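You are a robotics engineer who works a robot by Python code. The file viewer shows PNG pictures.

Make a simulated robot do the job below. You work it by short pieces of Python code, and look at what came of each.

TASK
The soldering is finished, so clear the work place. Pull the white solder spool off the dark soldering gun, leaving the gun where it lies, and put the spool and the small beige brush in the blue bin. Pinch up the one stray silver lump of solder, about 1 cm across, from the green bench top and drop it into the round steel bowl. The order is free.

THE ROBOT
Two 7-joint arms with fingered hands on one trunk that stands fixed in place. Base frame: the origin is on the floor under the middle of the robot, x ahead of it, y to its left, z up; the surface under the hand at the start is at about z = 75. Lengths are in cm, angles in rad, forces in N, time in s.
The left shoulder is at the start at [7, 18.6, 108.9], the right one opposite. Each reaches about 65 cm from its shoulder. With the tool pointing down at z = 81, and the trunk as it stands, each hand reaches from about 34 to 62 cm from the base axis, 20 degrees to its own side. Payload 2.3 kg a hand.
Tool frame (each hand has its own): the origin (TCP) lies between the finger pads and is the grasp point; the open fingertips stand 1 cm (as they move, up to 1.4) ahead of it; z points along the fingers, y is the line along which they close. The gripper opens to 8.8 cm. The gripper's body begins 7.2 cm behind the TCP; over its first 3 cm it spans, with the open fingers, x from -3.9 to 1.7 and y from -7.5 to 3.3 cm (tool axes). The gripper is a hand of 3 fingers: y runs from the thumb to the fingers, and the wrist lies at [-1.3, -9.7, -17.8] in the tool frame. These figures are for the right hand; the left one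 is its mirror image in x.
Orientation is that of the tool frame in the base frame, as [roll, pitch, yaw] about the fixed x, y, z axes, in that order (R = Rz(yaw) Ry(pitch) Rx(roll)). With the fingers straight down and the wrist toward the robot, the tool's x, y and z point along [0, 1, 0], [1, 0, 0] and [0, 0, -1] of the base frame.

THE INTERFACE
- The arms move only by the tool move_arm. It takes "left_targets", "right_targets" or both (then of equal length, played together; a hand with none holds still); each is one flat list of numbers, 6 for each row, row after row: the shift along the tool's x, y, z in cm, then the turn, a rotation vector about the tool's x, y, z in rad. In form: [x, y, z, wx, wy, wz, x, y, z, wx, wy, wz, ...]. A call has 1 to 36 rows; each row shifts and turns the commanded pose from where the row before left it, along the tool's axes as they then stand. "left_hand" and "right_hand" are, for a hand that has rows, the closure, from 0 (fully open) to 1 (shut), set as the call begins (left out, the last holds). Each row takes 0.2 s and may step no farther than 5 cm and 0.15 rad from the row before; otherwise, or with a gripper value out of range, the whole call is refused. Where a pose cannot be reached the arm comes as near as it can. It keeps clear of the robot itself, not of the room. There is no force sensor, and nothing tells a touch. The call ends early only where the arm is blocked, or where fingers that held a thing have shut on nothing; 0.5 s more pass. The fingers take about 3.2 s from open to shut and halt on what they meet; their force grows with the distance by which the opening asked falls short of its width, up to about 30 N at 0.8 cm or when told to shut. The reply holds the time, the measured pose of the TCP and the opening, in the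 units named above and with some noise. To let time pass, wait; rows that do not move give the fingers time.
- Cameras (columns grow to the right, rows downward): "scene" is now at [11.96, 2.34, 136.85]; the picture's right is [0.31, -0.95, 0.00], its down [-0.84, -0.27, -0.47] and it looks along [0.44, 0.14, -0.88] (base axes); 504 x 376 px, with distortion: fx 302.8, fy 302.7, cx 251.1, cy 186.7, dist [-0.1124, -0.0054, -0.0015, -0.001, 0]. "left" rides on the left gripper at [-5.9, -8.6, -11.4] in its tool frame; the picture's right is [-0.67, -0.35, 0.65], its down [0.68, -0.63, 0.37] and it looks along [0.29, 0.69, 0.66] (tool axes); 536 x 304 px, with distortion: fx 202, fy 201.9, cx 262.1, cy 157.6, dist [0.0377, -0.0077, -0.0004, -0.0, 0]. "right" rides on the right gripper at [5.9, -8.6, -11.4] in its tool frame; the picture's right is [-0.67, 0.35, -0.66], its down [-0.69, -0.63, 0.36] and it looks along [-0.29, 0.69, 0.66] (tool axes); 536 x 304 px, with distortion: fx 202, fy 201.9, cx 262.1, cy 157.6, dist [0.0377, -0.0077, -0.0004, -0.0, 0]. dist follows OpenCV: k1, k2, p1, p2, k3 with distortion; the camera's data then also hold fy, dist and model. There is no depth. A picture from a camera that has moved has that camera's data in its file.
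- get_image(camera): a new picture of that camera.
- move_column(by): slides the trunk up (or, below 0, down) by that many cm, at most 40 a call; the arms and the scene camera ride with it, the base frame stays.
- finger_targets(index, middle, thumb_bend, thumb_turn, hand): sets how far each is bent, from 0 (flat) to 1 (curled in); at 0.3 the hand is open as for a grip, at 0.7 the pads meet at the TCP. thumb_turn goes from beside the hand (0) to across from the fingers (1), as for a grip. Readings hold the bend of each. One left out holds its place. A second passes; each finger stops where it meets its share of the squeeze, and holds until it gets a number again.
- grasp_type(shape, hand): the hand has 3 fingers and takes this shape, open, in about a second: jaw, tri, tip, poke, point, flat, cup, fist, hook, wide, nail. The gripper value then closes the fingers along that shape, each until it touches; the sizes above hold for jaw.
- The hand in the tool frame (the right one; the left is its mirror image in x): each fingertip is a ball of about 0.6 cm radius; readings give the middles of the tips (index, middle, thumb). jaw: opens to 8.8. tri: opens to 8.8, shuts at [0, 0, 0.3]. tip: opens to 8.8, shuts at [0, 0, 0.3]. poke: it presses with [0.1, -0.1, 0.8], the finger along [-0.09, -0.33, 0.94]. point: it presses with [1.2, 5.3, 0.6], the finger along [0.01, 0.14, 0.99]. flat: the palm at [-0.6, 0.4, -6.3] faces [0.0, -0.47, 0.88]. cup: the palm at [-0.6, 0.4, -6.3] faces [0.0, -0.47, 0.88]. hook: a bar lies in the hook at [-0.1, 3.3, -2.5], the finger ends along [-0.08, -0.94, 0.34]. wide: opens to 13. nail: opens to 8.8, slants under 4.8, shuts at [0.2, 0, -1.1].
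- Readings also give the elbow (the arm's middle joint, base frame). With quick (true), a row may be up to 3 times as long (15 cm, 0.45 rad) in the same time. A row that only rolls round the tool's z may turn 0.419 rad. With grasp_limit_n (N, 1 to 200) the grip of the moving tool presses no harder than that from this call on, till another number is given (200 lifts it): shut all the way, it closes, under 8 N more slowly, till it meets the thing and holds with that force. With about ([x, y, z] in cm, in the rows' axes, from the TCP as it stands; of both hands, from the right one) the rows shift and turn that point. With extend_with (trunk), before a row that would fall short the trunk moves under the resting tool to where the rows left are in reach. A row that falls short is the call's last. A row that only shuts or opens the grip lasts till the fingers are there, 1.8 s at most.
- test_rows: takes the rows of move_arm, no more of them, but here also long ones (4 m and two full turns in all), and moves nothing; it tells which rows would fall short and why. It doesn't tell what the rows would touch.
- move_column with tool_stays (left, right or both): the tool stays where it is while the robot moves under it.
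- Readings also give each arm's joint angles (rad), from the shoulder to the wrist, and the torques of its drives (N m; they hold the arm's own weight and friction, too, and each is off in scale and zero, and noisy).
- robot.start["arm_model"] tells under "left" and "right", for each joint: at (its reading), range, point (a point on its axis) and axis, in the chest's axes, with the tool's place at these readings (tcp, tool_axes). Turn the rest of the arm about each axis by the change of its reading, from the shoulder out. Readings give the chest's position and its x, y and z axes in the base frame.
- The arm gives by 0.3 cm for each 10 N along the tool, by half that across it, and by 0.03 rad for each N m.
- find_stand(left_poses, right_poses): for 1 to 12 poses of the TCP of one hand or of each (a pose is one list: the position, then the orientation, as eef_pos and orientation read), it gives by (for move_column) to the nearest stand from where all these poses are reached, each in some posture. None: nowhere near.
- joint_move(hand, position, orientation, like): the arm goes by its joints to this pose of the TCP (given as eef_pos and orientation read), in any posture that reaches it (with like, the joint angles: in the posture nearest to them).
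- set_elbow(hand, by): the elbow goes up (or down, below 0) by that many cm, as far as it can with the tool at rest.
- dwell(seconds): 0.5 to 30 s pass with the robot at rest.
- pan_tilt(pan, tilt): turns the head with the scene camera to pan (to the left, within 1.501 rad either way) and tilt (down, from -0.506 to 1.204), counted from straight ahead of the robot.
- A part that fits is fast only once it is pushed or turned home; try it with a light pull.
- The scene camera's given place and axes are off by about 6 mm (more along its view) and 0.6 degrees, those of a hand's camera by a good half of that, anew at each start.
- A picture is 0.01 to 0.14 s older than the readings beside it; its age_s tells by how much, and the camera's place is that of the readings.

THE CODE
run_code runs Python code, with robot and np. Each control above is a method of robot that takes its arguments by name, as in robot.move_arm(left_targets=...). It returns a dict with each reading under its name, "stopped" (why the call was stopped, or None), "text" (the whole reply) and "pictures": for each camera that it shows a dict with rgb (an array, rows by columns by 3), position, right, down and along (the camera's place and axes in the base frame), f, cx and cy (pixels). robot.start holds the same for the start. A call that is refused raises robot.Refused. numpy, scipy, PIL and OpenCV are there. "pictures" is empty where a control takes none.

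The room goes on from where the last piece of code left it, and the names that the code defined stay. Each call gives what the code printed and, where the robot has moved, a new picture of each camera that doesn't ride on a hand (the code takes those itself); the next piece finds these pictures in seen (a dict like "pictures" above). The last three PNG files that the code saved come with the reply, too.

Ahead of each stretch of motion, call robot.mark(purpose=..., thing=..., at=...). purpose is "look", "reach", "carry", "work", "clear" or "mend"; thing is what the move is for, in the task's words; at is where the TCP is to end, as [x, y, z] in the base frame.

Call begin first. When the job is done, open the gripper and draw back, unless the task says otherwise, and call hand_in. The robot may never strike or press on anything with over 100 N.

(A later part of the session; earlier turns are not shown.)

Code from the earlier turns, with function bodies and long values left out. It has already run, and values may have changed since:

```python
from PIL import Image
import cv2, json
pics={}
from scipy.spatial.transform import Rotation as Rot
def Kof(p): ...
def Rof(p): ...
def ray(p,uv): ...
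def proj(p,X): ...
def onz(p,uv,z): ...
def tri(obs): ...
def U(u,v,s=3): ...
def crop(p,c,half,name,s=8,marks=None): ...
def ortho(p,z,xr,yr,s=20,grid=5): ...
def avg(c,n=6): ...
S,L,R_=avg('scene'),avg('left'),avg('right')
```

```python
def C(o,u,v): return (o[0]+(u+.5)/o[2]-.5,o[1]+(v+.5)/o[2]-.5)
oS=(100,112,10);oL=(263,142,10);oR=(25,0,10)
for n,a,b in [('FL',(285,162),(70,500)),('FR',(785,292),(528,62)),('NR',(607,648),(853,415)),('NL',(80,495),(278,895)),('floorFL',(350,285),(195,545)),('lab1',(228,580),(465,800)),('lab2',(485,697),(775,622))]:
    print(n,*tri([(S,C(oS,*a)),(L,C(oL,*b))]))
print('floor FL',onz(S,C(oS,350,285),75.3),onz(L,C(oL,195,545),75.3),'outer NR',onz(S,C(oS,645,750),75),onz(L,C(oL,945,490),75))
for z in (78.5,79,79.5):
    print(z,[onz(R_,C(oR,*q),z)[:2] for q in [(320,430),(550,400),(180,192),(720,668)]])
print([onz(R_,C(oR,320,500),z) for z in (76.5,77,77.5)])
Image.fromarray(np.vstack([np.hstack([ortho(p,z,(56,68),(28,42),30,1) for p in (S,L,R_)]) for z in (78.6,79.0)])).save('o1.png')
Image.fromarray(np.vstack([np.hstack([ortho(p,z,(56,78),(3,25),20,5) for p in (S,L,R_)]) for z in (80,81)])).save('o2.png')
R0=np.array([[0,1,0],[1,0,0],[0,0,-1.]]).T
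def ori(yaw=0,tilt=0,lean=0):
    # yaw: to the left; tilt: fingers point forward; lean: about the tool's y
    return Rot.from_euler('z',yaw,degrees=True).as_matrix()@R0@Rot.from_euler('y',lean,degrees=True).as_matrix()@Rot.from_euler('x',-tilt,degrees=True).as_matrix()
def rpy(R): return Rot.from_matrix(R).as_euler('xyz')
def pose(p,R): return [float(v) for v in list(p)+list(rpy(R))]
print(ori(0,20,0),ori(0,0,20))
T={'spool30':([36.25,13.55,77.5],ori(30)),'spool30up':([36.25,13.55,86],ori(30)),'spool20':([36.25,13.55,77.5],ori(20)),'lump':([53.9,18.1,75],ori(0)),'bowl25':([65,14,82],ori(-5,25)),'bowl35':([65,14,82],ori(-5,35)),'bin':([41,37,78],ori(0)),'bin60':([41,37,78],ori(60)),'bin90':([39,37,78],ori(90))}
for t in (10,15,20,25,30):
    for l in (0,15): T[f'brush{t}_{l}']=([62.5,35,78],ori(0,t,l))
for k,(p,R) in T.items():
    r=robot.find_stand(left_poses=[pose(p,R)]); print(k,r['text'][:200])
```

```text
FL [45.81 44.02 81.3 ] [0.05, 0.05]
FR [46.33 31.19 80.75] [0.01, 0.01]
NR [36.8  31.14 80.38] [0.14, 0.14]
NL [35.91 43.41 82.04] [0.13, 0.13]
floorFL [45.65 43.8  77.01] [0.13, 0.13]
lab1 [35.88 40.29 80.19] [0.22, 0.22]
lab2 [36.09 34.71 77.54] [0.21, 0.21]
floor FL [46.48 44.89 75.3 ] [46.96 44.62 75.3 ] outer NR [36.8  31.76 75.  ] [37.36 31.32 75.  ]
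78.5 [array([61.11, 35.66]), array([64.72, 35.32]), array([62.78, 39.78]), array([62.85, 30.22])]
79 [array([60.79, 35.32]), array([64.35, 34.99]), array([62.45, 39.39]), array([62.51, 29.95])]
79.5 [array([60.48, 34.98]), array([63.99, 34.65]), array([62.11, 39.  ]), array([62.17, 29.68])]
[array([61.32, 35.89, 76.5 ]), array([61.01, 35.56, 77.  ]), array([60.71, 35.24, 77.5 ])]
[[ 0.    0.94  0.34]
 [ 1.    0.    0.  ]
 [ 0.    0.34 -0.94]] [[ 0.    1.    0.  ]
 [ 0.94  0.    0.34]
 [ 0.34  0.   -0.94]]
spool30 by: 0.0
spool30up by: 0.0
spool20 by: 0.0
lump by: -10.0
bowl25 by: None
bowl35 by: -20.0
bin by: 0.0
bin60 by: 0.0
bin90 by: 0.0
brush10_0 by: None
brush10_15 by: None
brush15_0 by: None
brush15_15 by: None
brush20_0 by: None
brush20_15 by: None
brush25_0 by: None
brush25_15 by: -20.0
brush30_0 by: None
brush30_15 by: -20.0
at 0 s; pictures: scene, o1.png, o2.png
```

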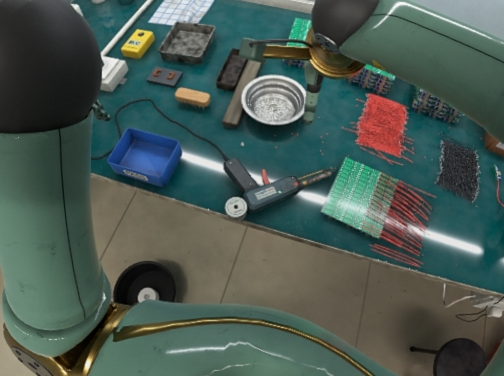

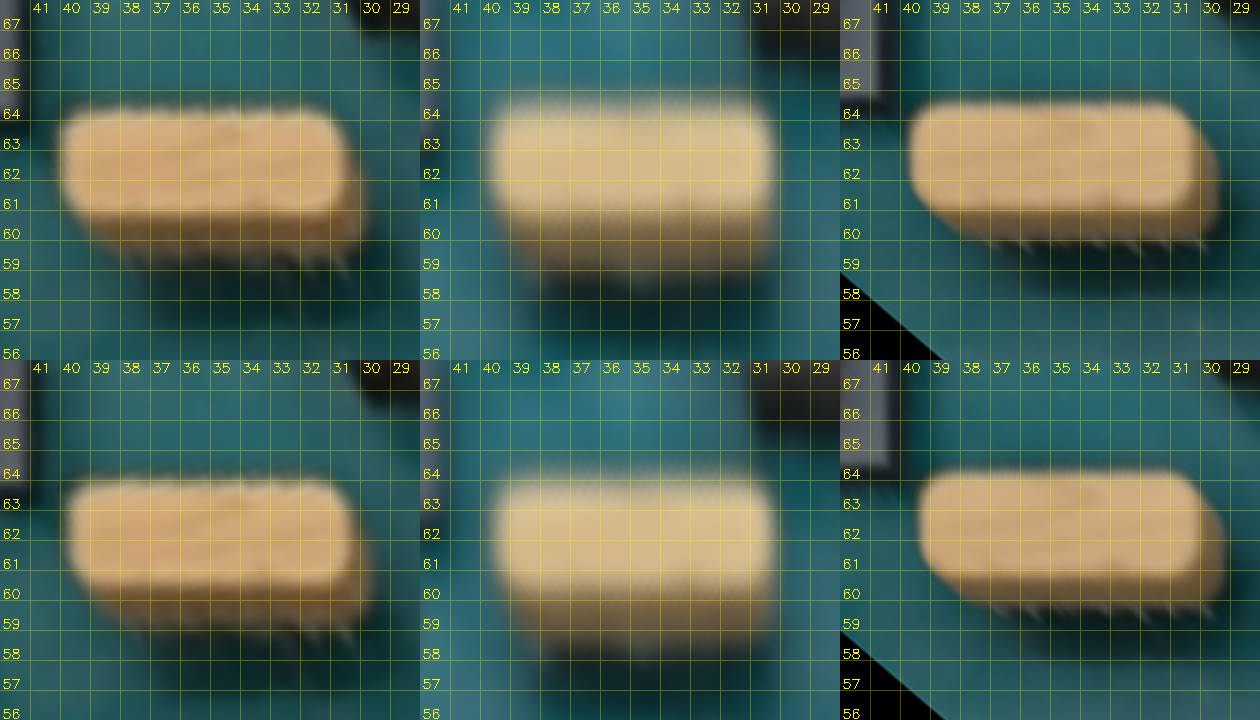

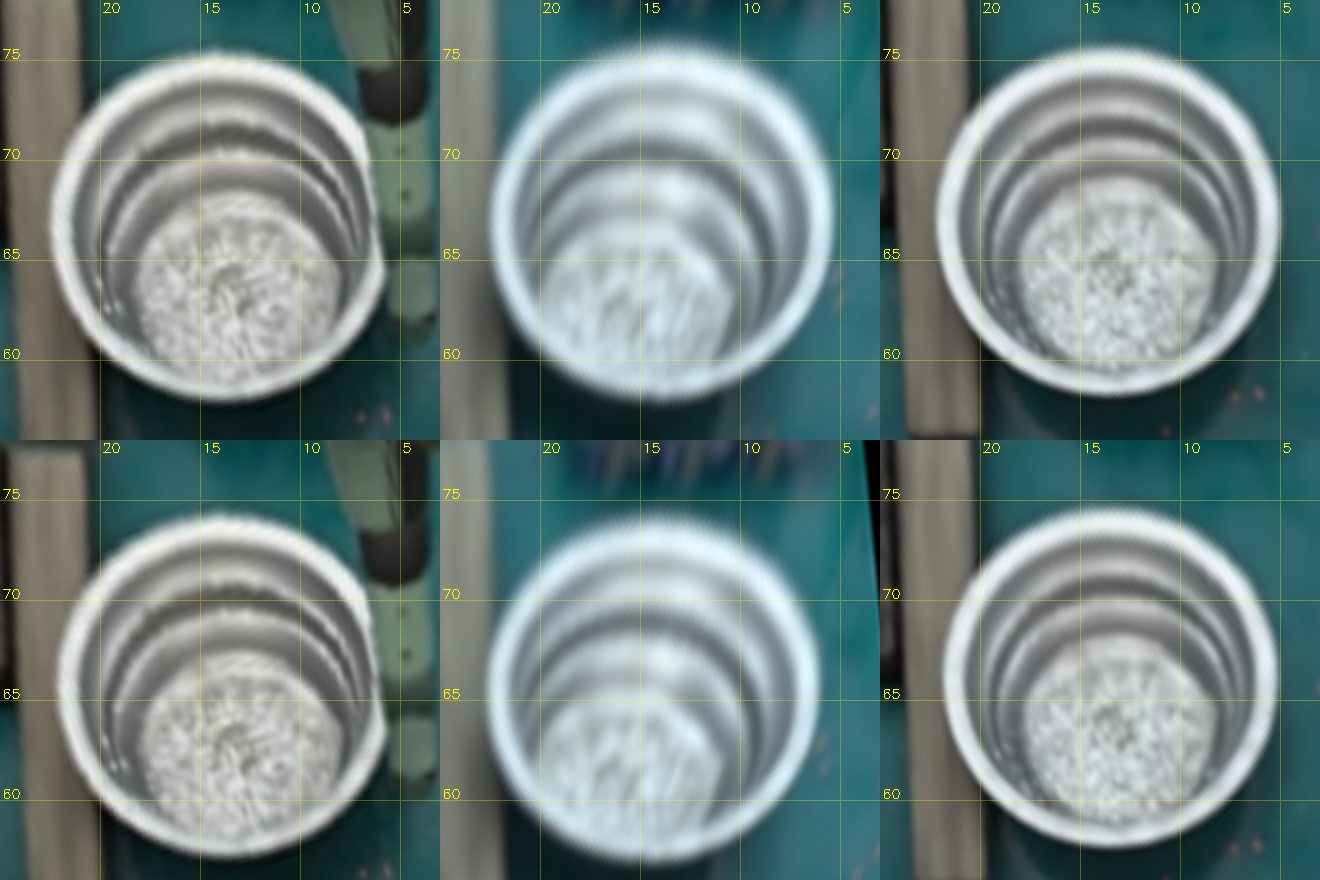

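```python
st=robot.start
cmd={h:(np.array(st[h+'_eef_pos'],float),Rot.from_euler('xyz',st[h+'_orientation']).as_matrix()) for h in ('left','right')}
def rel(a,b):
    return list(a[1].T@(np.array(b[0],float)-a[0]))+list(Rot.from_matrix(a[1].T@b[1]).as_rotvec())
def rows_of(a,ps):
    out=[]
    for b in ps:
        out+=rel(a,b); a=(np.array(b[0],float),b[1])
    return [float(v) for v in out]
def test(h,ps,dz=0):
    ps=[(np.array(p,float)+[0,0,dz],R) for p,R in ps]
    return robot.test_rows(**{h+'_targets':rows_of(cmd[h],ps)})
r=test('left',[([36.25,13.55,86],ori(30)),([36.25,13.55,77.5],ori(30))]); print(r.keys()); print(r['text'])
for dz in (8,12,16,20):
    print(dz,'L',test('left',[([36.25,13.55,86],ori(30)),([36.25,13.55,77.5],ori(30))],dz)['text'])
for dz in (0,8,12,16):
    print(dz,'R',test('right',[([41.5,7.8,86],ori(90,20)),([41.5,7.8,79],ori(90,20))],dz)['text'])
for dz in (12,16,20):
  for t,l in [(15,15),(20,15),(25,15),(15,25),(20,25),(30,0),(25,10)]:
    print(dz,t,l,test('left',[([41,37,86],ori(0)),([62.8,35,78],ori(0,t,l))],dz)['text'][:330])
```

```text
dict_keys(['stopped', 'text', 'left hand would fall short', 'left fingertips at the last pose, as now bent (base frame)', 'pictures'])
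left hand would fall short: row 1, 2 (row 1: joint 4 at its end (1 is at the shoulder); short by 17.6 cm and 0.349 rad; another posture of the arm reaches the last pose; with extend_with the robot looks for a place from which the rows are in reach)
left fingertips at the last pose, as now bent (base frame): [[40.6, 15.4, 77.3], [40.0, 16.7, 77.2], [31.8, 10.9, 77.4]]
8 L left hand would fall short: row 1, 2 (row 1: the arm would meet the robot's body; short by 14.5 cm and 0.332 rad; another posture of the arm reaches the last pose; with extend_with the robot looks for a place from which the rows are in reach)
left fingertips at the last pose, as now bent (base frame): [[40.6, 15.4, 85.3], [40.0, 16.7, 85.2], [31.8, 10.9, 85.4]]
12 L left hand would fall short: row 1, 2 (row 1: the arm would meet the robot's body; short by 15.1 cm and 0.367 rad; another posture of the arm reaches the last pose; with extend_with the robot looks for a place from which the rows are in reach)
left fingertips at the last pose, as now bent (base frame): [[40.6, 15.4, 89.3], [40.0, 16.7, 89.2], [31.8, 10.9, 89.4]]
16 L left hand would fall short: row 1, 2 (row 1: the arm would meet the robot's body; short by 16.0 cm and 0.384 rad; another posture of the arm reaches the last pose; with extend_with the robot looks for a place from which the rows are in reach)
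left fingertips at the last pose, as now bent (base frame): [[40.6, 15.4, 93.3], [40.0, 16.7, 93.2], [31.8, 10.9, 93.4]]
20 L left hand would fall short: row 1, 2 (row 1: the arm would meet the robot's body; short by 17.6 cm and 0.419 rad; another posture of the arm reaches the last pose; with extend_with the robot looks for a place from which the rows are in reach)
left fingertips at the last pose, as now bent (base frame): [[40.6, 15.4, 97.3], [40.0, 16.7, 97.2], [31.8, 10.9, 97.4]]
0 R every row is in reach
right fingertips at the last pose, as now bent (base frame): [[40.8, 12.4, 80.5], [42.2, 12.5, 80.4], [41.3, 3.1, 77.2]]
8 R right hand would fall short: row 1, 2 (row 1: joint 7 at its end (1 is at the shoulder); short by 3.7 cm and 0.454 rad; another posture of the arm reaches the last pose; with extend_with the robot looks for a place from which the rows are in reach)
right fingertips at the last pose, as now bent (base frame): [[40.8, 12.4, 88.5], [42.2, 12.5, 88.4], [41.3, 3.1, 85.2]]
12 R right hand would fall short: row 1, 2 (row 1: joint 7 at its end (1 is at the shoulder); short by 2.7 cm and 0.454 rad; another posture of the arm reaches the last pose; with extend_with the robot looks for a place from which the rows are in reach)
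right fingertips at the last pose, as now bent (base frame): [[40.8, 12.4, 92.5], [42.2, 12.5, 92.4], [41.3, 3.1, 89.2]]
16 R right hand would fall short: row 1, 2 (row 1: joint 7 at its end (1 is at the shoulder); short by 2.0 cm and 0.471 rad; another posture of the arm reaches the last pose; with extend_with the robot looks for a place from which the rows are in reach)
right fingertips at the last pose, as now bent (base frame): [[40.8, 12.4, 96.5], [42.2, 12.5, 96.4], [41.3, 3.1, 93.2]]
12 15 15 every row is in reach
left fingertips at the last pose, as now bent (base frame): [[67.5, 34.1, 90.9], [67.6, 35.5, 91.2], [57.9, 35.2, 88.7]]
12 20 15 every row is in reach
left fingertips at the last pose, as now bent (base frame): [[67.4, 34.0, 91.3], [67.5, 35.3, 91.6], [58.0, 35.3, 88.3]]
12 25 15 every row is in reach
left fingertips at the last pose, as now bent (base frame): [[67.2, 33.9, 91.7], [67.3, 35.2, 92.0], [58.2, 35.4, 87.9]]
12 15 25 every row is in reach
left fingertips at the last pose, as now bent (base frame): [[67.5, 33.9, 90.8], [67.6, 35.2, 91.3], [57.9, 35.4, 88.8]]
12 20 25 every row is in reach
left fingertips at the last pose, as now bent (base frame): [[67.4, 33.8, 91.2], [67.5, 35.1, 91.7], [58.0, 35.6, 88.4]]
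12 30 0 every row is in reach
left fingertips at the last pose, as now bent (base frame): [[67.0, 34.3, 92.3], [67.2, 35.7, 92.3], [58.4, 34.8, 87.4]]
12 25 10 every row is in reach
left fingertips at the last pose, as now bent (base frame): [[67.2, 34.0, 91.8], [67.3, 35.4, 92.0], [58.2, 35.2, 87.9]]
16 15 15 every row is in reach
left fingertips at the last pose, as now bent (base frame): [[67.5, 34.1, 94.9], [67.6, 35.5, 95.2], [57.9, 35.2, 92.7]]
16 20 15 every row is in reach
left fingertips at the last pose, as now bent (base frame): [[67.4, 34.0, 95.3], [67.5, 35.3, 95.6], [58.0, 35.3, 92.3]]
16 25 15 every row is in reach
left fingertips at the last pose, as now bent (base frame): [[67.2, 33.9, 95.7], [67.3, 35.2, 96.0], [58.2, 35.4, 91.9]]
16 15 25 every row is in reach
left fingertips at the last pose, as now bent (base frame): [[67.5, 33.9, 94.8], [67.6, 35.2, 95.3], [57.9, 35.4, 92.8]]
16 20 25 every row is in reach
left fingertips at the last pose, as now bent (base frame): [[67.4, 33.8, 95.2], [67.5, 35.1, 95.7], [58.0, 35.6, 92.4]]
16 30 0 every row is in reach
left fingertips at the last pose, as now bent (base frame): [[67.0, 34.3, 96.3], [67.2, 35.7, 96.3], [58.4, 34.8, 91.4]]
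16 25 10 every row is in reach
left fingertips at the last pose, as now bent (base frame): [[67.2, 34.0, 95.8], [67.3, 35.4, 96.0], [58.2, 35.2, 91.9]]
20 15 15 every row is in reach
left fingertips at the last pose, as now bent (base frame): [[67.5, 34.1, 98.9], [67.6, 35.5, 99.2], [57.9, 35.2, 96.7]]
20 20 15 every row is in reach
left fingertips at the last pose, as now bent (base frame): [[67.3, 34.0, 99.3], [67.5, 35.3, 99.6], [58.0, 35.3, 96.3]]
20 25 15 every row is in reach
left fingertips at the last pose, as now bent (base frame): [[67.2, 33.9, 99.7], [67.3, 35.2, 100.0], [58.2, 35.4, 95.9]]
20 15 25 every row is in reach
left fingertips at the last pose, as now bent (base frame): [[67.5, 33.9, 98.8], [67.6, 35.2, 99.3], [57.9, 35.4, 96.8]]
20 20 25 every row is in reach
left fingertips at the last pose, as now bent (base frame): [[67.4, 33.8, 99.2], [67.5, 35.1, 99.7], [58.0, 35.6, 96.4]]
20 30 0 every row is in reach
left fingertips at the last pose, as now bent (base frame): [[67.0, 34.3, 100.3], [67.2, 35.7, 100.3], [58.4, 34.8, 95.4]]
20 25 10 every row is in reach
left fingertips at the last pose, as now bent (base frame): [[67.2, 34.0, 99.8], [67.3, 35.4, 100.0], [58.2, 35.2, 95.9]]
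at 0 s; pictures: scene
```

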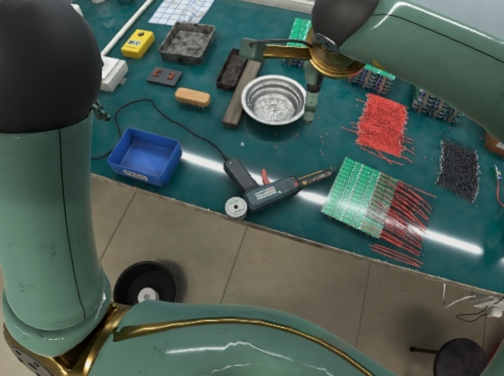

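```python
from scipy.optimize import least_squares
AM=st['arm_model']; chestP=np.array(st['chest position']); chestA=np.array(st['chest axes']).T
def fk(h,q,cp=None):
    m=AM[h]; R=np.eye(3); t=np.zeros(3); pts=[];axs=[]
    cp=chestP if cp is None else np.array(cp)
    for i in range(7):
        p=R@np.array(m['point'][i])+t; a=R@np.array(m['axis'][i]); a/=np.linalg.norm(a)
        pts.append(chestA@p+cp); axs.append(chestA@a)
        Q=Rot.from_rotvec(a*(q[i]-m['at'][i])).as_matrix(); R=Q@R; t=Q@(t-p)+p
    return chestA@(R@np.array(m['tcp'])+t)+cp, chestA@R@np.array(m['tool_axes']).T, np.array(pts), np.array(axs)
def iks(h,p,R,dz=0,n=25):
    rg=np.array(AM[h]['range']); out=[]; rs=np.random.RandomState(0); cp=chestP-[0,0,dz]
    def f(q):
        a,b,_,_=fk(h,q,cp); return np.r_[a-p,20*Rot.from_matrix(b.T@R).as_rotvec()]
    for i in range(n):
        q0=np.clip(np.array(AM[h]['at'])+rs.randn(7)*.8,rg[:,0]+.01,rg[:,1]-.01)
        s=least_squares(f,q0,bounds=(rg[:,0],rg[:,1]),max_nfev=40)
        if s.cost<1e-3: out.append((s.x,fk(h,s.x,cp)[2][3]))
    return sorted(out,key=lambda o:o[1][2])
for q,e in iks('left',np.array([36.25,13.55,77.5]),ori(30),n=14): print(q,e)
def short(r): return r['text'].split('\n')[0][:260]
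for dz in (0,6,12):
  for yw in (20,30):
    print(dz,yw,short(test('left',[([36,31,92],ori(5)),([38,22,86],ori(yw*.6)),([36.25,13.55,83],ori(yw)),([36.25,13.55,77.5],ori(yw))],dz)))
```

```text
[ 1.72  0.33  0.71  2.11  0.78  1.33 -0.54] [ 29.31  24.57 110.4 ]
[ 1.9   0.07  0.47  2.11 -2.28 -1.09  2.84] [ 29.49  19.18 114.22]
[ 1.96 -0.07  0.37  2.11 -2.26 -0.96  2.97] [ 29.01  16.16 115.49]
[ 1.96 -0.09  0.36  2.11  0.88  0.95 -0.16] [ 28.95  15.87 115.56]
[ 1.97 -0.1   0.35  2.11  0.88  0.94 -0.15] [ 28.88  15.57 115.66]
[ 2.04 -0.34  0.2   2.11  0.86  0.73  0.08] [ 27.24  10.54 116.51]
[ 2.05 -0.39  0.18  2.11  0.84  0.69  0.14] [ 26.8    9.55 116.52]
[ 2.05 -0.39  0.18  2.11  0.84  0.69  0.14] [ 26.82   9.58 116.52]
[ 2.05 -0.39  0.18  2.11  0.84  0.7   0.13] [ 26.85   9.65 116.52]
[ 2.05 -0.38  0.19  2.11  0.85  0.7   0.12] [ 26.95   9.87 116.53]
0 20 left hand would fall short: row 3 (row 3: the arm would meet the robot's body; short by 9.2 cm and 0.14 rad; another posture of the arm reaches the last pose; with extend_with the robot looks for a place from which the rows are in reach)
0 30 left hand would fall short: row 2 (row 2: the arm would meet the robot's body; short by 4.9 cm and 0.087 rad; another posture of the arm reaches the last pose; with extend_with the robot looks for a place from which the rows are in reach)
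6 20 left hand would fall short: row 2 (row 2: the arm would meet the robot's body; short by 3.3 cm and 0.035 rad; another posture of the arm reaches the last pose; with extend_with the robot looks for a place from which the rows are in reach)
6 30 left hand would fall short: row 2 (row 2: the arm would meet the robot's body; short by 4.3 cm and 0.087 rad; another posture of the arm reaches the last pose; with extend_with the robot looks for a place from which the rows are in reach)
12 20 left hand would fall short: row 2, 3 (row 2: the arm would meet the robot's body; short by 9.4 cm and 0.105 rad; another posture of the arm reaches the last pose; with extend_with the robot looks for a place from which the rows are in reach)
12 30 left hand would fall short: row 2, 3, 4 (row 2: the arm would meet the robot's body; short by 9.7 cm and 0.209 rad; another posture of the arm reaches the last pose; with extend_with the robot looks for a place from which the rows are in reach)
at 0 s; pictures: scene
```

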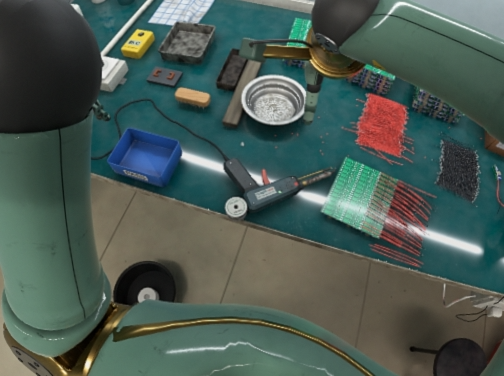

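```python
def test2(pl,pr,dz=0):
    f=lambda ps:[(np.array(p,float)+[0,0,dz],R) for p,R in ps]
    r=robot.test_rows(left_targets=rows_of(cmd['left'],f(pl)),right_targets=rows_of(cmd['right'],f(pr)))
    return ' | '.join(l[:230] for l in r['text'].split('\n') if 'fingertips' not in l)
away=[([45,-20,90],ori(0))]*4
for dz in (0,-5):
  for yw in (20,30):
    pl=[([36,31,88],ori(5)),([37,22,84],ori(yw*.6)),([36.25,13.55,82],ori(yw)),([36.25,13.55,77.5],ori(yw))]
    print(dz,yw,'away',test2(pl,away,dz))
    for ry,rt in [(90,20),(75,25),(90,35)]:
        pr=[([43,0,90],ori(ry*.6,rt*.6)),([42,4,84],ori(ry,rt)),([41.5,7.8,82],ori(ry,rt)),([41.5,7.8,79],ori(ry,rt))]
        print(dz,yw,ry,rt,test2(pl,pr,dz))
```

```text
0 20 away left hand would fall short: row 3 (row 3: the arm would meet the robot's body; short by 7.2 cm and 0.122 rad; another posture of the arm reaches the last pose; with extend_with the robot looks for a place from which the rows are i
0 20 90 20 left hand would fall short: row 3 (row 3: the arm would meet the robot's body; short by 8.7 cm and 0.14 rad; another posture of the arm reaches the last pose; with extend_with the robot looks for a place from which the rows are in
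0 20 75 25 left hand would fall short: row 3 (row 3: the arm would meet the robot's body; short by 7.1 cm and 0.105 rad; another posture of the arm reaches the last pose; with extend_with the robot looks for a place from which the rows are i
0 20 90 35 left hand would fall short: row 3 (row 3: the arm would meet the robot's body; short by 8.7 cm and 0.14 rad; another posture of the arm reaches the last pose; with extend_with the robot looks for a place from which the rows are in
0 30 away left hand would fall short: row 2 (row 2: the arm would meet the robot's body; short by 2.5 cm and 0.052 rad; another posture of the arm reaches the last pose; with extend_with the robot looks for a place from which the rows are i
0 30 90 20 left hand would fall short: row 2 (row 2: the arm would meet the robot's body; short by 1.7 cm and 0.035 rad; another posture of the arm reaches the last pose; with extend_with the robot looks for a place from which the rows are i
0 30 75 25 left hand would fall short: row 3 (row 3: the arm would meet the robot's body; short by 8.7 cm and 0.209 rad; another posture of the arm reaches the last pose; with extend_with the robot looks for a place from which the rows are i
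0 30 90 35 left hand would fall short: row 2 (row 2: the arm would meet the robot's body; short by 1.7 cm and 0.035 rad; another posture of the arm reaches the last pose; with extend_with the robot looks for a place from which the rows are i
-5 20 away left hand would fall short: row 3 (row 3: the arm would meet the robot's body; short by 3.2 cm and 0.052 rad; another posture of the arm reaches the last pose; with extend_with the robot looks for a place from which the rows are i
-5 20 90 20 left hand would fall short: row 3 (row 3: the arm would meet the robot's body; short by 4.0 cm and 0.07 rad; another posture of the arm reaches the last pose; with extend_with the robot looks for a place from which the rows are in
-5 20 75 25 left hand would fall short: row 3 (row 3: the arm would meet the robot's body; short by 4.4 cm and 0.07 rad; another posture of the arm reaches the last pose; with extend_with the robot looks for a place from which the rows are in
-5 20 90 35 left hand would fall short: row 3 (row 3: the arm would meet the robot's body; short by 4.0 cm and 0.07 rad; another posture of the arm reaches the last pose; with extend_with the robot looks for a place from which the rows are in | right hand would fall short: row 4 (row 4: the arm is stretched; short by 0.7 cm and 0.0 rad; the last pose is in reach with the trunk moved by -10.0 cm; with extend_with the robot looks for a place from which the rows are in reac
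-5 30 away left hand would fall short: row 3 (row 3: the arm would meet the robot's body; short by 5.4 cm and 0.14 rad; another posture of the arm reaches the last pose; with extend_with the robot looks for a place from which the rows are in
-5 30 90 20 left hand would fall short: row 3 (row 3: the arm would meet the robot's body; short by 6.4 cm and 0.157 rad; another posture of the arm reaches the last pose; with extend_with the robot looks for a place from which the rows are i
-5 30 75 25 left hand would fall short: row 3 (row 3: the arm would meet the robot's body; short by 7.2 cm and 0.175 rad; another posture of the arm reaches the last pose; with extend_with the robot looks for a place from which the rows are i
-5 30 90 35 left hand would fall short: row 3 (row 3: the arm would meet the robot's body; short by 6.4 cm and 0.157 rad; another posture of the arm reaches the last pose; with extend_with the robot looks for a place from which the rows are i | right hand would fall short: row 4 (row 4: the arm is stretched; short by 0.7 cm and 0.0 rad; the last pose is in reach with the trunk moved by -10.0 cm; with extend_with the robot looks for a place from which the rows are in reac
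at 0 s; pictures: scene
```

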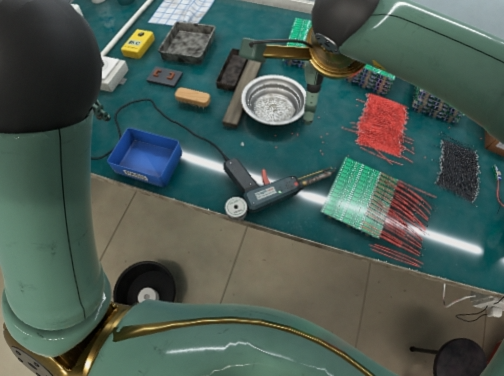

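```python
def ik(h,p,R,q0,dz=0,ez=None,cp=None):
    rg=np.array(AM[h]['range']); cp=chestP-[0,0,dz] if cp is None else cp; q0=np.array(q0,float)
    def f(q):
        a,b,pts,_=fk(h,q,cp); return np.r_[a-p,20*Rot.from_matrix(b.T@R).as_rotvec(),0.03*(q-q0),0 if ez is None else .1*(pts[3][2]-ez)]
    s=least_squares(f,np.clip(q0,rg[:,0]+1e-3,rg[:,1]-1e-3),bounds=(rg[:,0],rg[:,1]))
    return s.x,fk(h,s.x,cp)[2][3],round(float(np.linalg.norm(s.fun[:6])),2)
qo=[1.72,.33,.71,2.11,.78,1.33,-.54]
for n,p,R,dz in [('above',[36.25,13.55,85],ori(30),0),('above',[36.25,13.55,88],ori(30),0),('spool',[36.25,13.55,77.5],ori(30),0),('mid',[39,25,86],ori(30),0),('binup',[40,36,85],ori(30),0),('bin',[40,36,78],ori(30),0),('bin0',[41,36,78],ori(0),0),('bin90',[39.5,37,78],ori(90),0),('bin90up',[39.5,37,85],ori(90),0),('lump',[53.9,18.1,75],ori(0),12),('brush',[62.8,35,78],ori(0,15,15),12),('binbrush',[42,38,79],ori(0,15,15),12)]:
    for ez in (104,110,116):
        print(n,ez-dz,*ik('left',np.array(p),R,qo,dz,ez-dz))
q0=np.array(AM['left']['at']); q1=ik('left',np.array([36.25,13.55,85]),ori(30),qo,0,112)[0]
for s in np.linspace(0,1,11):
    a,b,pts,_=fk('left',q0+(q1-q0)*s); print(round(s,1),a,b[:,2],pts[3],pts[5])
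```

```text
above 104 [ 1.33  0.67  1.52  2.27  0.73  1.88 -1.08] [ 25.96  30.96 104.01] 0.0
above 110 [ 1.68  0.6   1.15  2.27  0.89  1.65 -0.87] [ 27.24  29.77 110.  ] 0.0
above 116 [ 1.98  0.42  0.82  2.27  1.01  1.37 -0.67] [ 27.57  26.42 116.  ] 0.0
above 104 [ 1.31  0.66  1.69  2.3   0.8   1.99 -1.16] [ 25.99  30.93 104.01] 0.0
above 110 [ 1.66  0.64  1.32  2.3   0.97  1.76 -0.96] [ 26.76  30.61 110.01] 0.0
above 116 [ 1.98  0.52  0.98  2.3   1.09  1.49 -0.8 ] [ 26.7   28.41 116.  ] 0.0
spool 104 [ 1.38  0.57  1.11  2.11  0.61  1.6  -0.86] [ 27.02  29.16 104.01] 0.0
spool 110 [ 1.7   0.35  0.73  2.11  0.77  1.35 -0.56] [ 29.22  24.98 110.  ] 0.0
spool 116 [ 1.99 -0.15  0.32  2.11  0.88  0.89 -0.1 ] [ 28.59  14.42 115.97] 0.0
mid 104 [ 1.08  1.14  1.89  2.23  0.68  1.59 -1.57] [ 17.65  38.54 104.02] 0.0
mid 110 [ 1.76  1.12  1.1   2.23  0.79  1.38 -1.35] [ 19.    38.33 110.01] 0.0
mid 116 [ 2.19  0.9   0.55  2.23  0.85  1.14 -1.11] [ 20.6   35.87 116.  ] 0.0
binup 104 [ 0.44  1.35  2.57  1.98  0.76  1.23 -1.99] [ 11.54  40.72 104.05] 0.0
binup 110 [ 2.06  1.39  0.76  1.98  0.83  1.01 -1.75] [ 12.96  40.88 110.  ] 0.0
binup 116 [ 2.48  1.09  0.11  1.98  0.85  0.74 -1.44] [ 15.68  38.77 116.  ] 0.0
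bin 104 [ 0.81  1.33  1.88  1.84  0.59  0.97 -1.75] [ 13.16  40.33 104.05] 0.0
bin 110 [ 1.89  1.19  0.55  1.84  0.58  0.77 -1.35] [ 16.93  39.43 110.  ] 0.0
bin 116 [ 2.09  0.62 -0.12  1.84  0.2   0.5  -0.35] [ 24.33  32.17 115.96] 0.0
bin0 104 [ 0.62  1.36  2.1   1.66  1.04  0.59 -2.65] [ 12.03  40.62 104.06] 0.0
bin0 110 [ 1.95  1.24  0.47  1.66  0.89  0.27 -2.14] [ 15.77  39.94 110.02] 0.0
bin0 116 [ 2.05  0.61 -0.28  1.66 -1.03  0.44  0.42] [ 24.55  32.23 115.29] 0.01
bin90 104 [ 1.25  0.98  1.46  1.54  0.88  1.59 -0.87] [ 20.92  36.43 104.02] 0.0
bin90 110 [ 1.75  0.81  0.67  1.54  1.22  1.26 -0.68] [ 24.04  34.21 110.  ] 0.0
bin90 116 [ 1.94  0.26 -0.09  1.54  1.81  0.65 -0.64] [ 28.57  24.76 114.55] 0.02
bin90up 104 [ 1.15  1.05  1.88  1.68  0.81  1.89 -1.05] [ 19.59  37.39 104.02] 0.0
bin90up 110 [ 1.74  1.02  1.08  1.68  1.11  1.62 -0.86] [ 20.83  37.1  110.01] 0.0
bin90up 116 [ 2.12  0.76  0.44  1.68  1.41  1.27 -0.75] [ 22.92  33.78 116.  ] 0.0
lump 92 [ 1.29  0.64  1.86  1.35  0.9   1.13 -2.4 ] [26.2  30.6  92.02] 0.0
lump 98 [ 1.67  0.63  1.22  1.35  1.19  0.85 -2.2 ] [26.86 30.44 98.01] 0.0
lump 104 [ 2.    0.4   0.55  1.35  1.57  0.46 -2.08] [ 27.58  26.4  103.98] 0.0
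brush 92 [ 1.55  0.59  1.25  0.6   1.44  0.46 -3.  ] [27.4  29.49 95.73] 0.67
brush 98 [ 1.61  0.57  1.04  0.6   1.62  0.41 -3.  ] [27.57 29.22 96.49] 0.66
brush 104 [ 1.66  0.54  0.85  0.62  1.79  0.35 -3.  ] [27.7  28.96 97.21] 0.7
binbrush 92 [ 2.78  1.8   0.36  2.04  0.79  0.91 -2.7 ] [ 7.63 41.14 92.02] 0.0
binbrush 98 [ 0.67  1.66  2.27  2.04  0.74  0.7  -2.4 ] [ 8.2  41.6  97.91] 0.0
binbrush 104 [ 0.33  1.71  2.57  2.04  0.71  0.65 -2.32] [ 8.36 41.49 99.25] 0.11
0.0 [ 29.84  34.01 101.34] [ 0.  0. -1.] [ 19.36  16.06 128.13] [ 20.08  35.27 119.09]
0.1 [34.93 30.04 98.07] [ 0.13 -0.1  -0.99] [ 21.37  17.59 126.87] [ 23.43  34.52 114.19]
0.2 [38.91 25.82 95.51] [ 0.25 -0.2  -0.95] [ 23.13  19.02 125.36] [ 25.72  32.7  109.31]
0.3 [41.94 22.01 93.68] [ 0.38 -0.27 -0.88] [ 24.61  20.35 123.68] [ 27.03  29.99 104.9 ]
0.4 [44.11 19.09 92.37] [ 0.5  -0.3  -0.82] [ 25.82  21.6  121.92] [ 27.56  26.64 101.35]
0.5 [45.43 17.22 91.2 ] [ 0.58 -0.26 -0.77] [ 26.74  22.81 120.12] [27.54 22.95 98.89]
0.6 [45.76 16.26 89.87] [ 0.61 -0.18 -0.77] [ 27.39  23.99 118.34] [27.25 19.23 97.63]
0.7 [44.99 15.8  88.28] [ 0.56 -0.09 -0.82] [ 27.78  25.17 116.61] [26.94 15.81 97.55]
0.8 [43.04 15.4  86.64] [ 0.44 -0.01 -0.9 ] [ 27.92  26.38 114.97] [26.79 12.95 98.53]
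0.9 [40.04 14.68 85.38] [ 0.24  0.02 -0.97] [ 27.81  27.63 113.43] [ 26.88  10.9  100.36]
1.0 [36.25 13.55 85.  ] [-0.  0. -1.] [ 27.47  28.93 112.  ] [ 27.23   9.79 102.78]
at 0 s; pictures: none, as the robot has not moved
```

```python
from scipy.optimize import differential_evolution
def handballs(t):
    ch=[[(-.5,t,.6,.6),(-.7,t+.4,-1.8,.8),(-1,t+1,-4,.95),(-1,t+.3,-6.5,1)],[(.9,t,.6,.6),(1.1,t+.4,-1.8,.8),(1.4,t+1,-4,.95),(1.4,t+.3,-6.5,1)],[(0,-t,.6,.65),(0,-t-.2,-2.5,.85),(0,-t-.3,-5,1.1),(0,-t,-7,1.4)]]
    out=[]
    for c in ch:
        c=np.array(c)
        for a,b in zip(c,c[1:]):
            for s in (0,.33,.66): out.append(a+(b-a)*s)
    return np.array(out)
BIN=[36.6,46.4,31.5,44.5,80.6]
def wall(P,r,B):
    d=np.minimum.reduce([P[:,0]-B[0],B[1]-P[:,0],P[:,1]-B[2],B[3]-P[:,1]]); up=np.maximum(P[:,2]-B[4],0)
    return np.min(np.where(up>0,np.hypot(d,up),d)-r)
def dbrush(P,c,th):
    q=(P[:,:2]-c)@np.array([[np.cos(th),-np.sin(th)],[np.sin(th),np.cos(th)]]); e=np.abs(q)-[.75,3.7]
    return np.linalg.norm(np.maximum(e,0),axis=1)+np.minimum(e.max(1),0)-1
HS=handballs(3.35);HB=handballs(2.8)
def clear(v,first,B=BIN,tb=(15,15),detail=False):
    xs,ys,ts,xb,yb,tbb,off=v; th=np.radians(tbb)
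    Ps=HS[:,:3]@ori(ts).T+[xs,ys,77.2]; Pb=HB[:,:3]@ori(tbb,*tb).T+[xb-off*np.sin(th),yb+off*np.cos(th),78.6]
    cs=np.array([[a,b] for a in (-.75,.75) for b in (-3.7,3.7)])@np.array([[np.cos(th),np.sin(th)],[-np.sin(th),np.cos(th)]])+[xb,yb]
    c=[wall(Ps,HS[:,3],B),wall(Pb,HB[:,3],B),wall(np.array([[xs,ys,76]]),2.4,B),wall(np.c_[cs,[76]*4],1,B),dbrush(np.array([[xs,ys]]),[xb,yb],th)[0]-2.4]
    if first=='spool':
        d=np.hypot(Pb[:,0]-xs,Pb[:,1]-ys)-2.4; up=Pb[:,2]-77.5; r=HB[:,3]
    else:
        d=dbrush(Ps,[xb,yb],th); up=Ps[:,2]-78.8; r=HS[:,3]
    c.append(np.min(np.hypot(np.maximum(d,0),np.maximum(up,0))+np.minimum(np.maximum(d,up),0)-r))
    return np.array(c) if detail else -min(c)
for first in ('spool','brush'):
  for rs_ in [(-70,0),(0,100)]:
    for rb in [(-80,0),(0,90)]:
        s=differential_evolution(clear,[(38,45),(33,43),rs_,(38,45),(33,43),rb,(-1.5,1.5)],args=(first,),seed=0,maxiter=60,popsize=12,polish=False)
        print(first,s.x,clear(s.x,first,detail=True))
```

```text
spool [ 40.86  41.07 -35.95  41.61  35.86 -51.96  -0.51] [0.39 0.39 1.03 0.41 0.41 0.39]
spool [ 40.83  41.08 -30.39  41.5   36.61  90.     0.42] [0.2  0.43 1.02 0.2  0.32 0.51]
spool [ 41.02  34.75  32.04  41.48  40.48 -56.36  -0.24] [0.35 0.45 0.85 0.34 0.37 0.8 ]
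spool [40.94 34.98 35.21 41.5  40.26 54.27  0.58] [0.48 0.5  1.08 0.45 0.46 0.81]
brush [ 40.9   41.58 -29.16  41.5   35.01 -64.97   1.39] [0.23 0.39 0.52 0.23 2.06 0.23]
brush [ 40.85  41.24 -33.99  41.51  35.59  59.19   1.36] [0.33 0.33 0.86 0.33 0.36 1.07]
brush [ 40.99  40.13  28.07  41.5   35.31 -60.49   1.05] [0.29 0.61 1.97 0.31 0.3  1.71]
brush [41.01 34.09 23.32 41.47 41.04 65.28 -0.74] [0.19 0.23 0.19 0.19 2.35 0.49]
at 0 s; pictures: none, as the robot has not moved
```

```python
from scipy.spatial.transform import Slerp
from scipy.ndimage import gaussian_filter1d
def path(a,wps,step=4.0,astep=0.13,n=None,sm=0.07,ease=True):
    """rounded path through way points; gives a list of poses"""
    W=[(np.array(p,float),R) for p,R in [a]+list(wps)]
    d=[max(np.linalg.norm(q[0]-p[0])/step,Rot.from_matrix(p[1].T@q[1]).magnitude()/astep,1e-4) for p,q in zip(W,W[1:])]
    s=np.r_[0,np.cumsum(d)]; tot=s[-1]; s=s/tot; N=401; u=np.linspace(0,1,N)
    P=np.stack([np.interp(u,s,[w[0][i] for w in W]) for i in range(3)],1)
    Q=Slerp(s,Rot.from_matrix([w[1] for w in W]))(u).as_quat()
    for i in range(1,N):
        if Q[i]@Q[i-1]<0: Q[i]*=-1
    X=np.c_[P,Q]
    if sm>0:
        E=np.vstack([2*X[0]-X[:0:-1],X,2*X[-1]-X[-2::-1]]); X=gaussian_filter1d(E,sm*N,axis=0)[N-1:2*N-1]
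    if n is None: n=max(1,int(np.ceil(tot+(1.5 if ease and tot>1.5 else 0))))
    w=np.ones(n)
    if ease and n>=4: w[0]=.5; w[-1]=.3; w[-2]=.7
    t=np.cumsum(w)/w.sum()
    Y=np.stack([np.interp(t,u,X[:,i]) for i in range(7)],1)
    return [(y[:3],Rot.from_quat(y[3:]).as_matrix()) for y in Y]
def meas(r,h): return np.array(r[h+'_eef_pos'],float),Rot.from_euler('xyz',r[h+'_orientation']).as_matrix()
def show(r,hs=('left','right')):
    print('t',r['t'],'stopped',r['stopped'],'chest',r['chest position'])
    for h in hs:
        m=meas(r,h); print(h,m[0],'err',m[0]-cmd[h][0],np.degrees(Rot.from_matrix(cmd[h][1].T@m[1]).as_rotvec()),'open',r[h+'_opening'],r[h+'_bend'],r[h+'_fingertips']); print('  q',r[h+'_joint angles'],'tau',r[h+'_joint torques'],'elbow',r[h+'_elbow'])
    for k in r:
        if k not in st: print(k,r[k])
def go(left=None,right=None,**kw):
    global last
    a={}
    if left and right:
        n=max(len(left),len(right)); left=left+[left[-1]]*(n-len(left)); right=right+[right[-1]]*(n-len(right))
    if left: a['left_targets']=rows_of(cmd['left'],left)
    if right: a['right_targets']=rows_of(cmd['right'],right)
    r=robot.move_arm(**a,**kw); last=r
    if left: cmd['left']=(np.array(left[-1][0],float),left[-1][1])
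    if right: cmd['right']=(np.array(right[-1][0],float),right[-1][1])
    show(r,[h for h,v in (('left',left),('right',right)) if v]); return r
RG=ori(85,25)
pr=path(cmd['right'],[([42.5,5,89],ori(72,21)),([41.5,7.6,82],RG)])
t=test('right',pr+[([41.5,7.6,78.8],RG)]); print(len(pr),t['text'])
if 'every row' in t['text']:
    robot.mark(purpose='reach',thing='soldering gun (to steady it)',at=[41.5,7.6,79.1])
    r=robot.grasp_type(shape='poke',hand='right'); print(r['right_fingertips'])
    r=go(right=pr)
    R1=avg('right',4); Image.fromarray(R1['rgb']).resize((1608,912),Image.LANCZOS).save('r1.png')
    Image.fromarray(ortho(R1,78.3,(28,60),(-5,50),24)).save('o1.png')
```

```text
14 every row is in reach
right fingertips at the last pose, as now bent (base frame): [[41.2, 12.1, 80.7], [42.6, 12.1, 80.7], [40.9, 3.1, 76.6]]
[[0.1, 0.51, 0.41], [-0.84, -0.21, -3.48], [0.77, 0.13, -3.25]]
t 5.0 stopped None chest [0.53, 0.09, 108.91]
right [41.36  7.54 82.05] err [-0.14 -0.06  0.05] [-0.07  0.12  0.01] open 0.0 [0.71, 0.93, 1.0, 1.0] [[0.23, 0.0, 0.28], [-0.76, -0.3, -4.05], [0.53, -0.33, -3.4]]
  q [1.529, 0.229, 0.913, 1.274, 0.417, -0.435, -2.075] tau [6.49, 0.14, 3.23, -0.87, 0.14, -0.22, -0.06] elbow [29.59, -21.88, 106.45]
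right joints allow a turn about the tool's z of [2.793, -0.698]
at 5 s; pictures: scene, r1.png, o1.png
```

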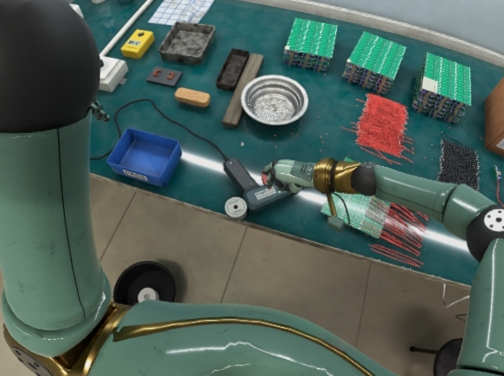

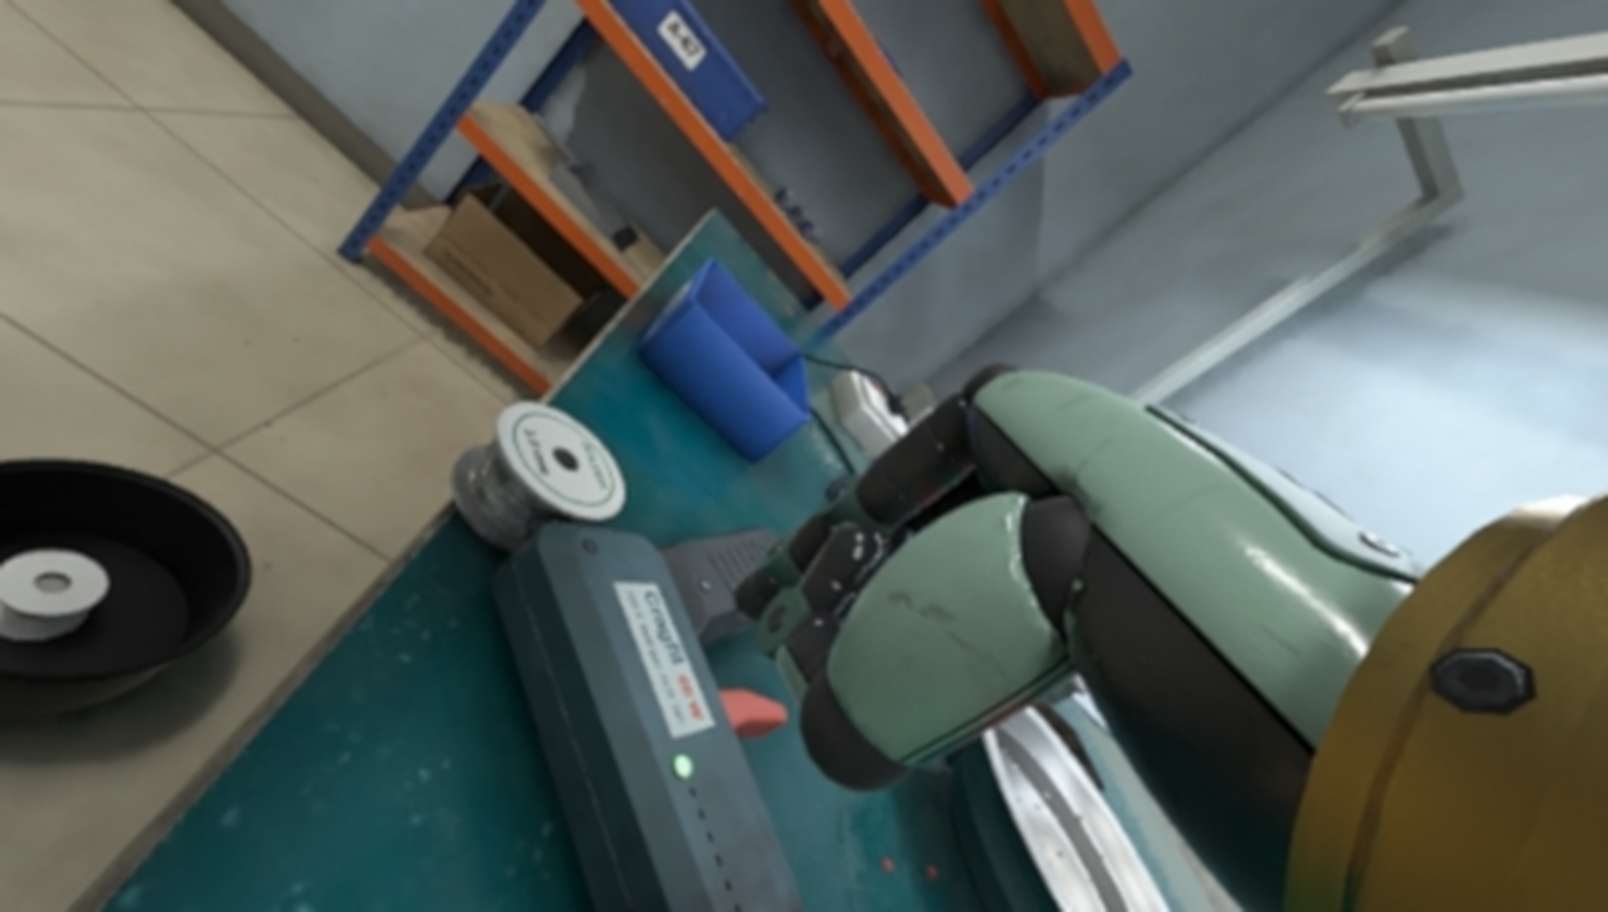

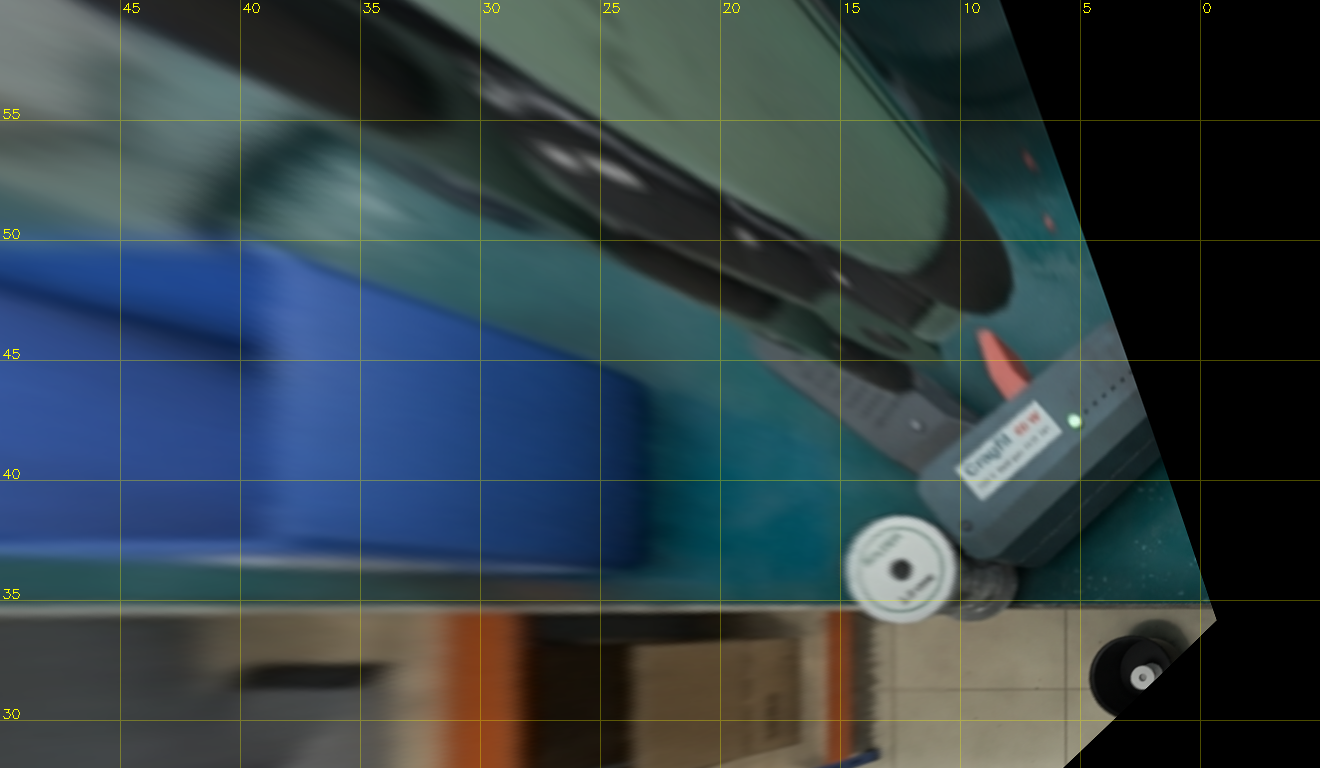

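```python
S0,L0,Rr0=pics['scene'],pics['left'],pics['right']
for n,o in {'spool':[(708,620),(1374,329),(49,778),(565,459)],'led':[(840,576),(1405,143),(367,742),(682,766)],'screw2':[(752,551),(1281,255),(236,665),(706,585)],'screw3':[(761,609),(1407,253),(182,779),(589,545)]}.items():
    ob=[(p,U(*uv)) for p,uv in zip([S,L,R_,R1],o)]
    print(n,*tri(ob),*tri(ob[2:]))
o1=crop(R1,(180,158),36,'c1.png',12); o2=crop(R1,(242,120),40,'c2.png',12)
```

```text
spool [36.31 13.55 77.7 ] [0.19, 0.23, 0.17, 0.11] [36.27 13.47 77.66] [0.11, 0.11]
led [42.46  5.48 78.13] [0.25, 0.21, 0.18, 0.17] [42.4   5.34 78.21] [0.13, 0.13]
screw2 [42.33 12.23 78.12] [0.16, 0.13, 0.2, 0.17] [42.28 12.1  78.17] [0.15, 0.15]
screw3 [38.08 10.16 78.09] [0.17, 0.15, 0.17, 0.12] [38.04 10.06 78.1 ] [0.11, 0.11]
c1.png origin 144 122 scale 12
c2.png origin 202 80 scale 12
at 5 s; pictures: c1.png, c2.png
```

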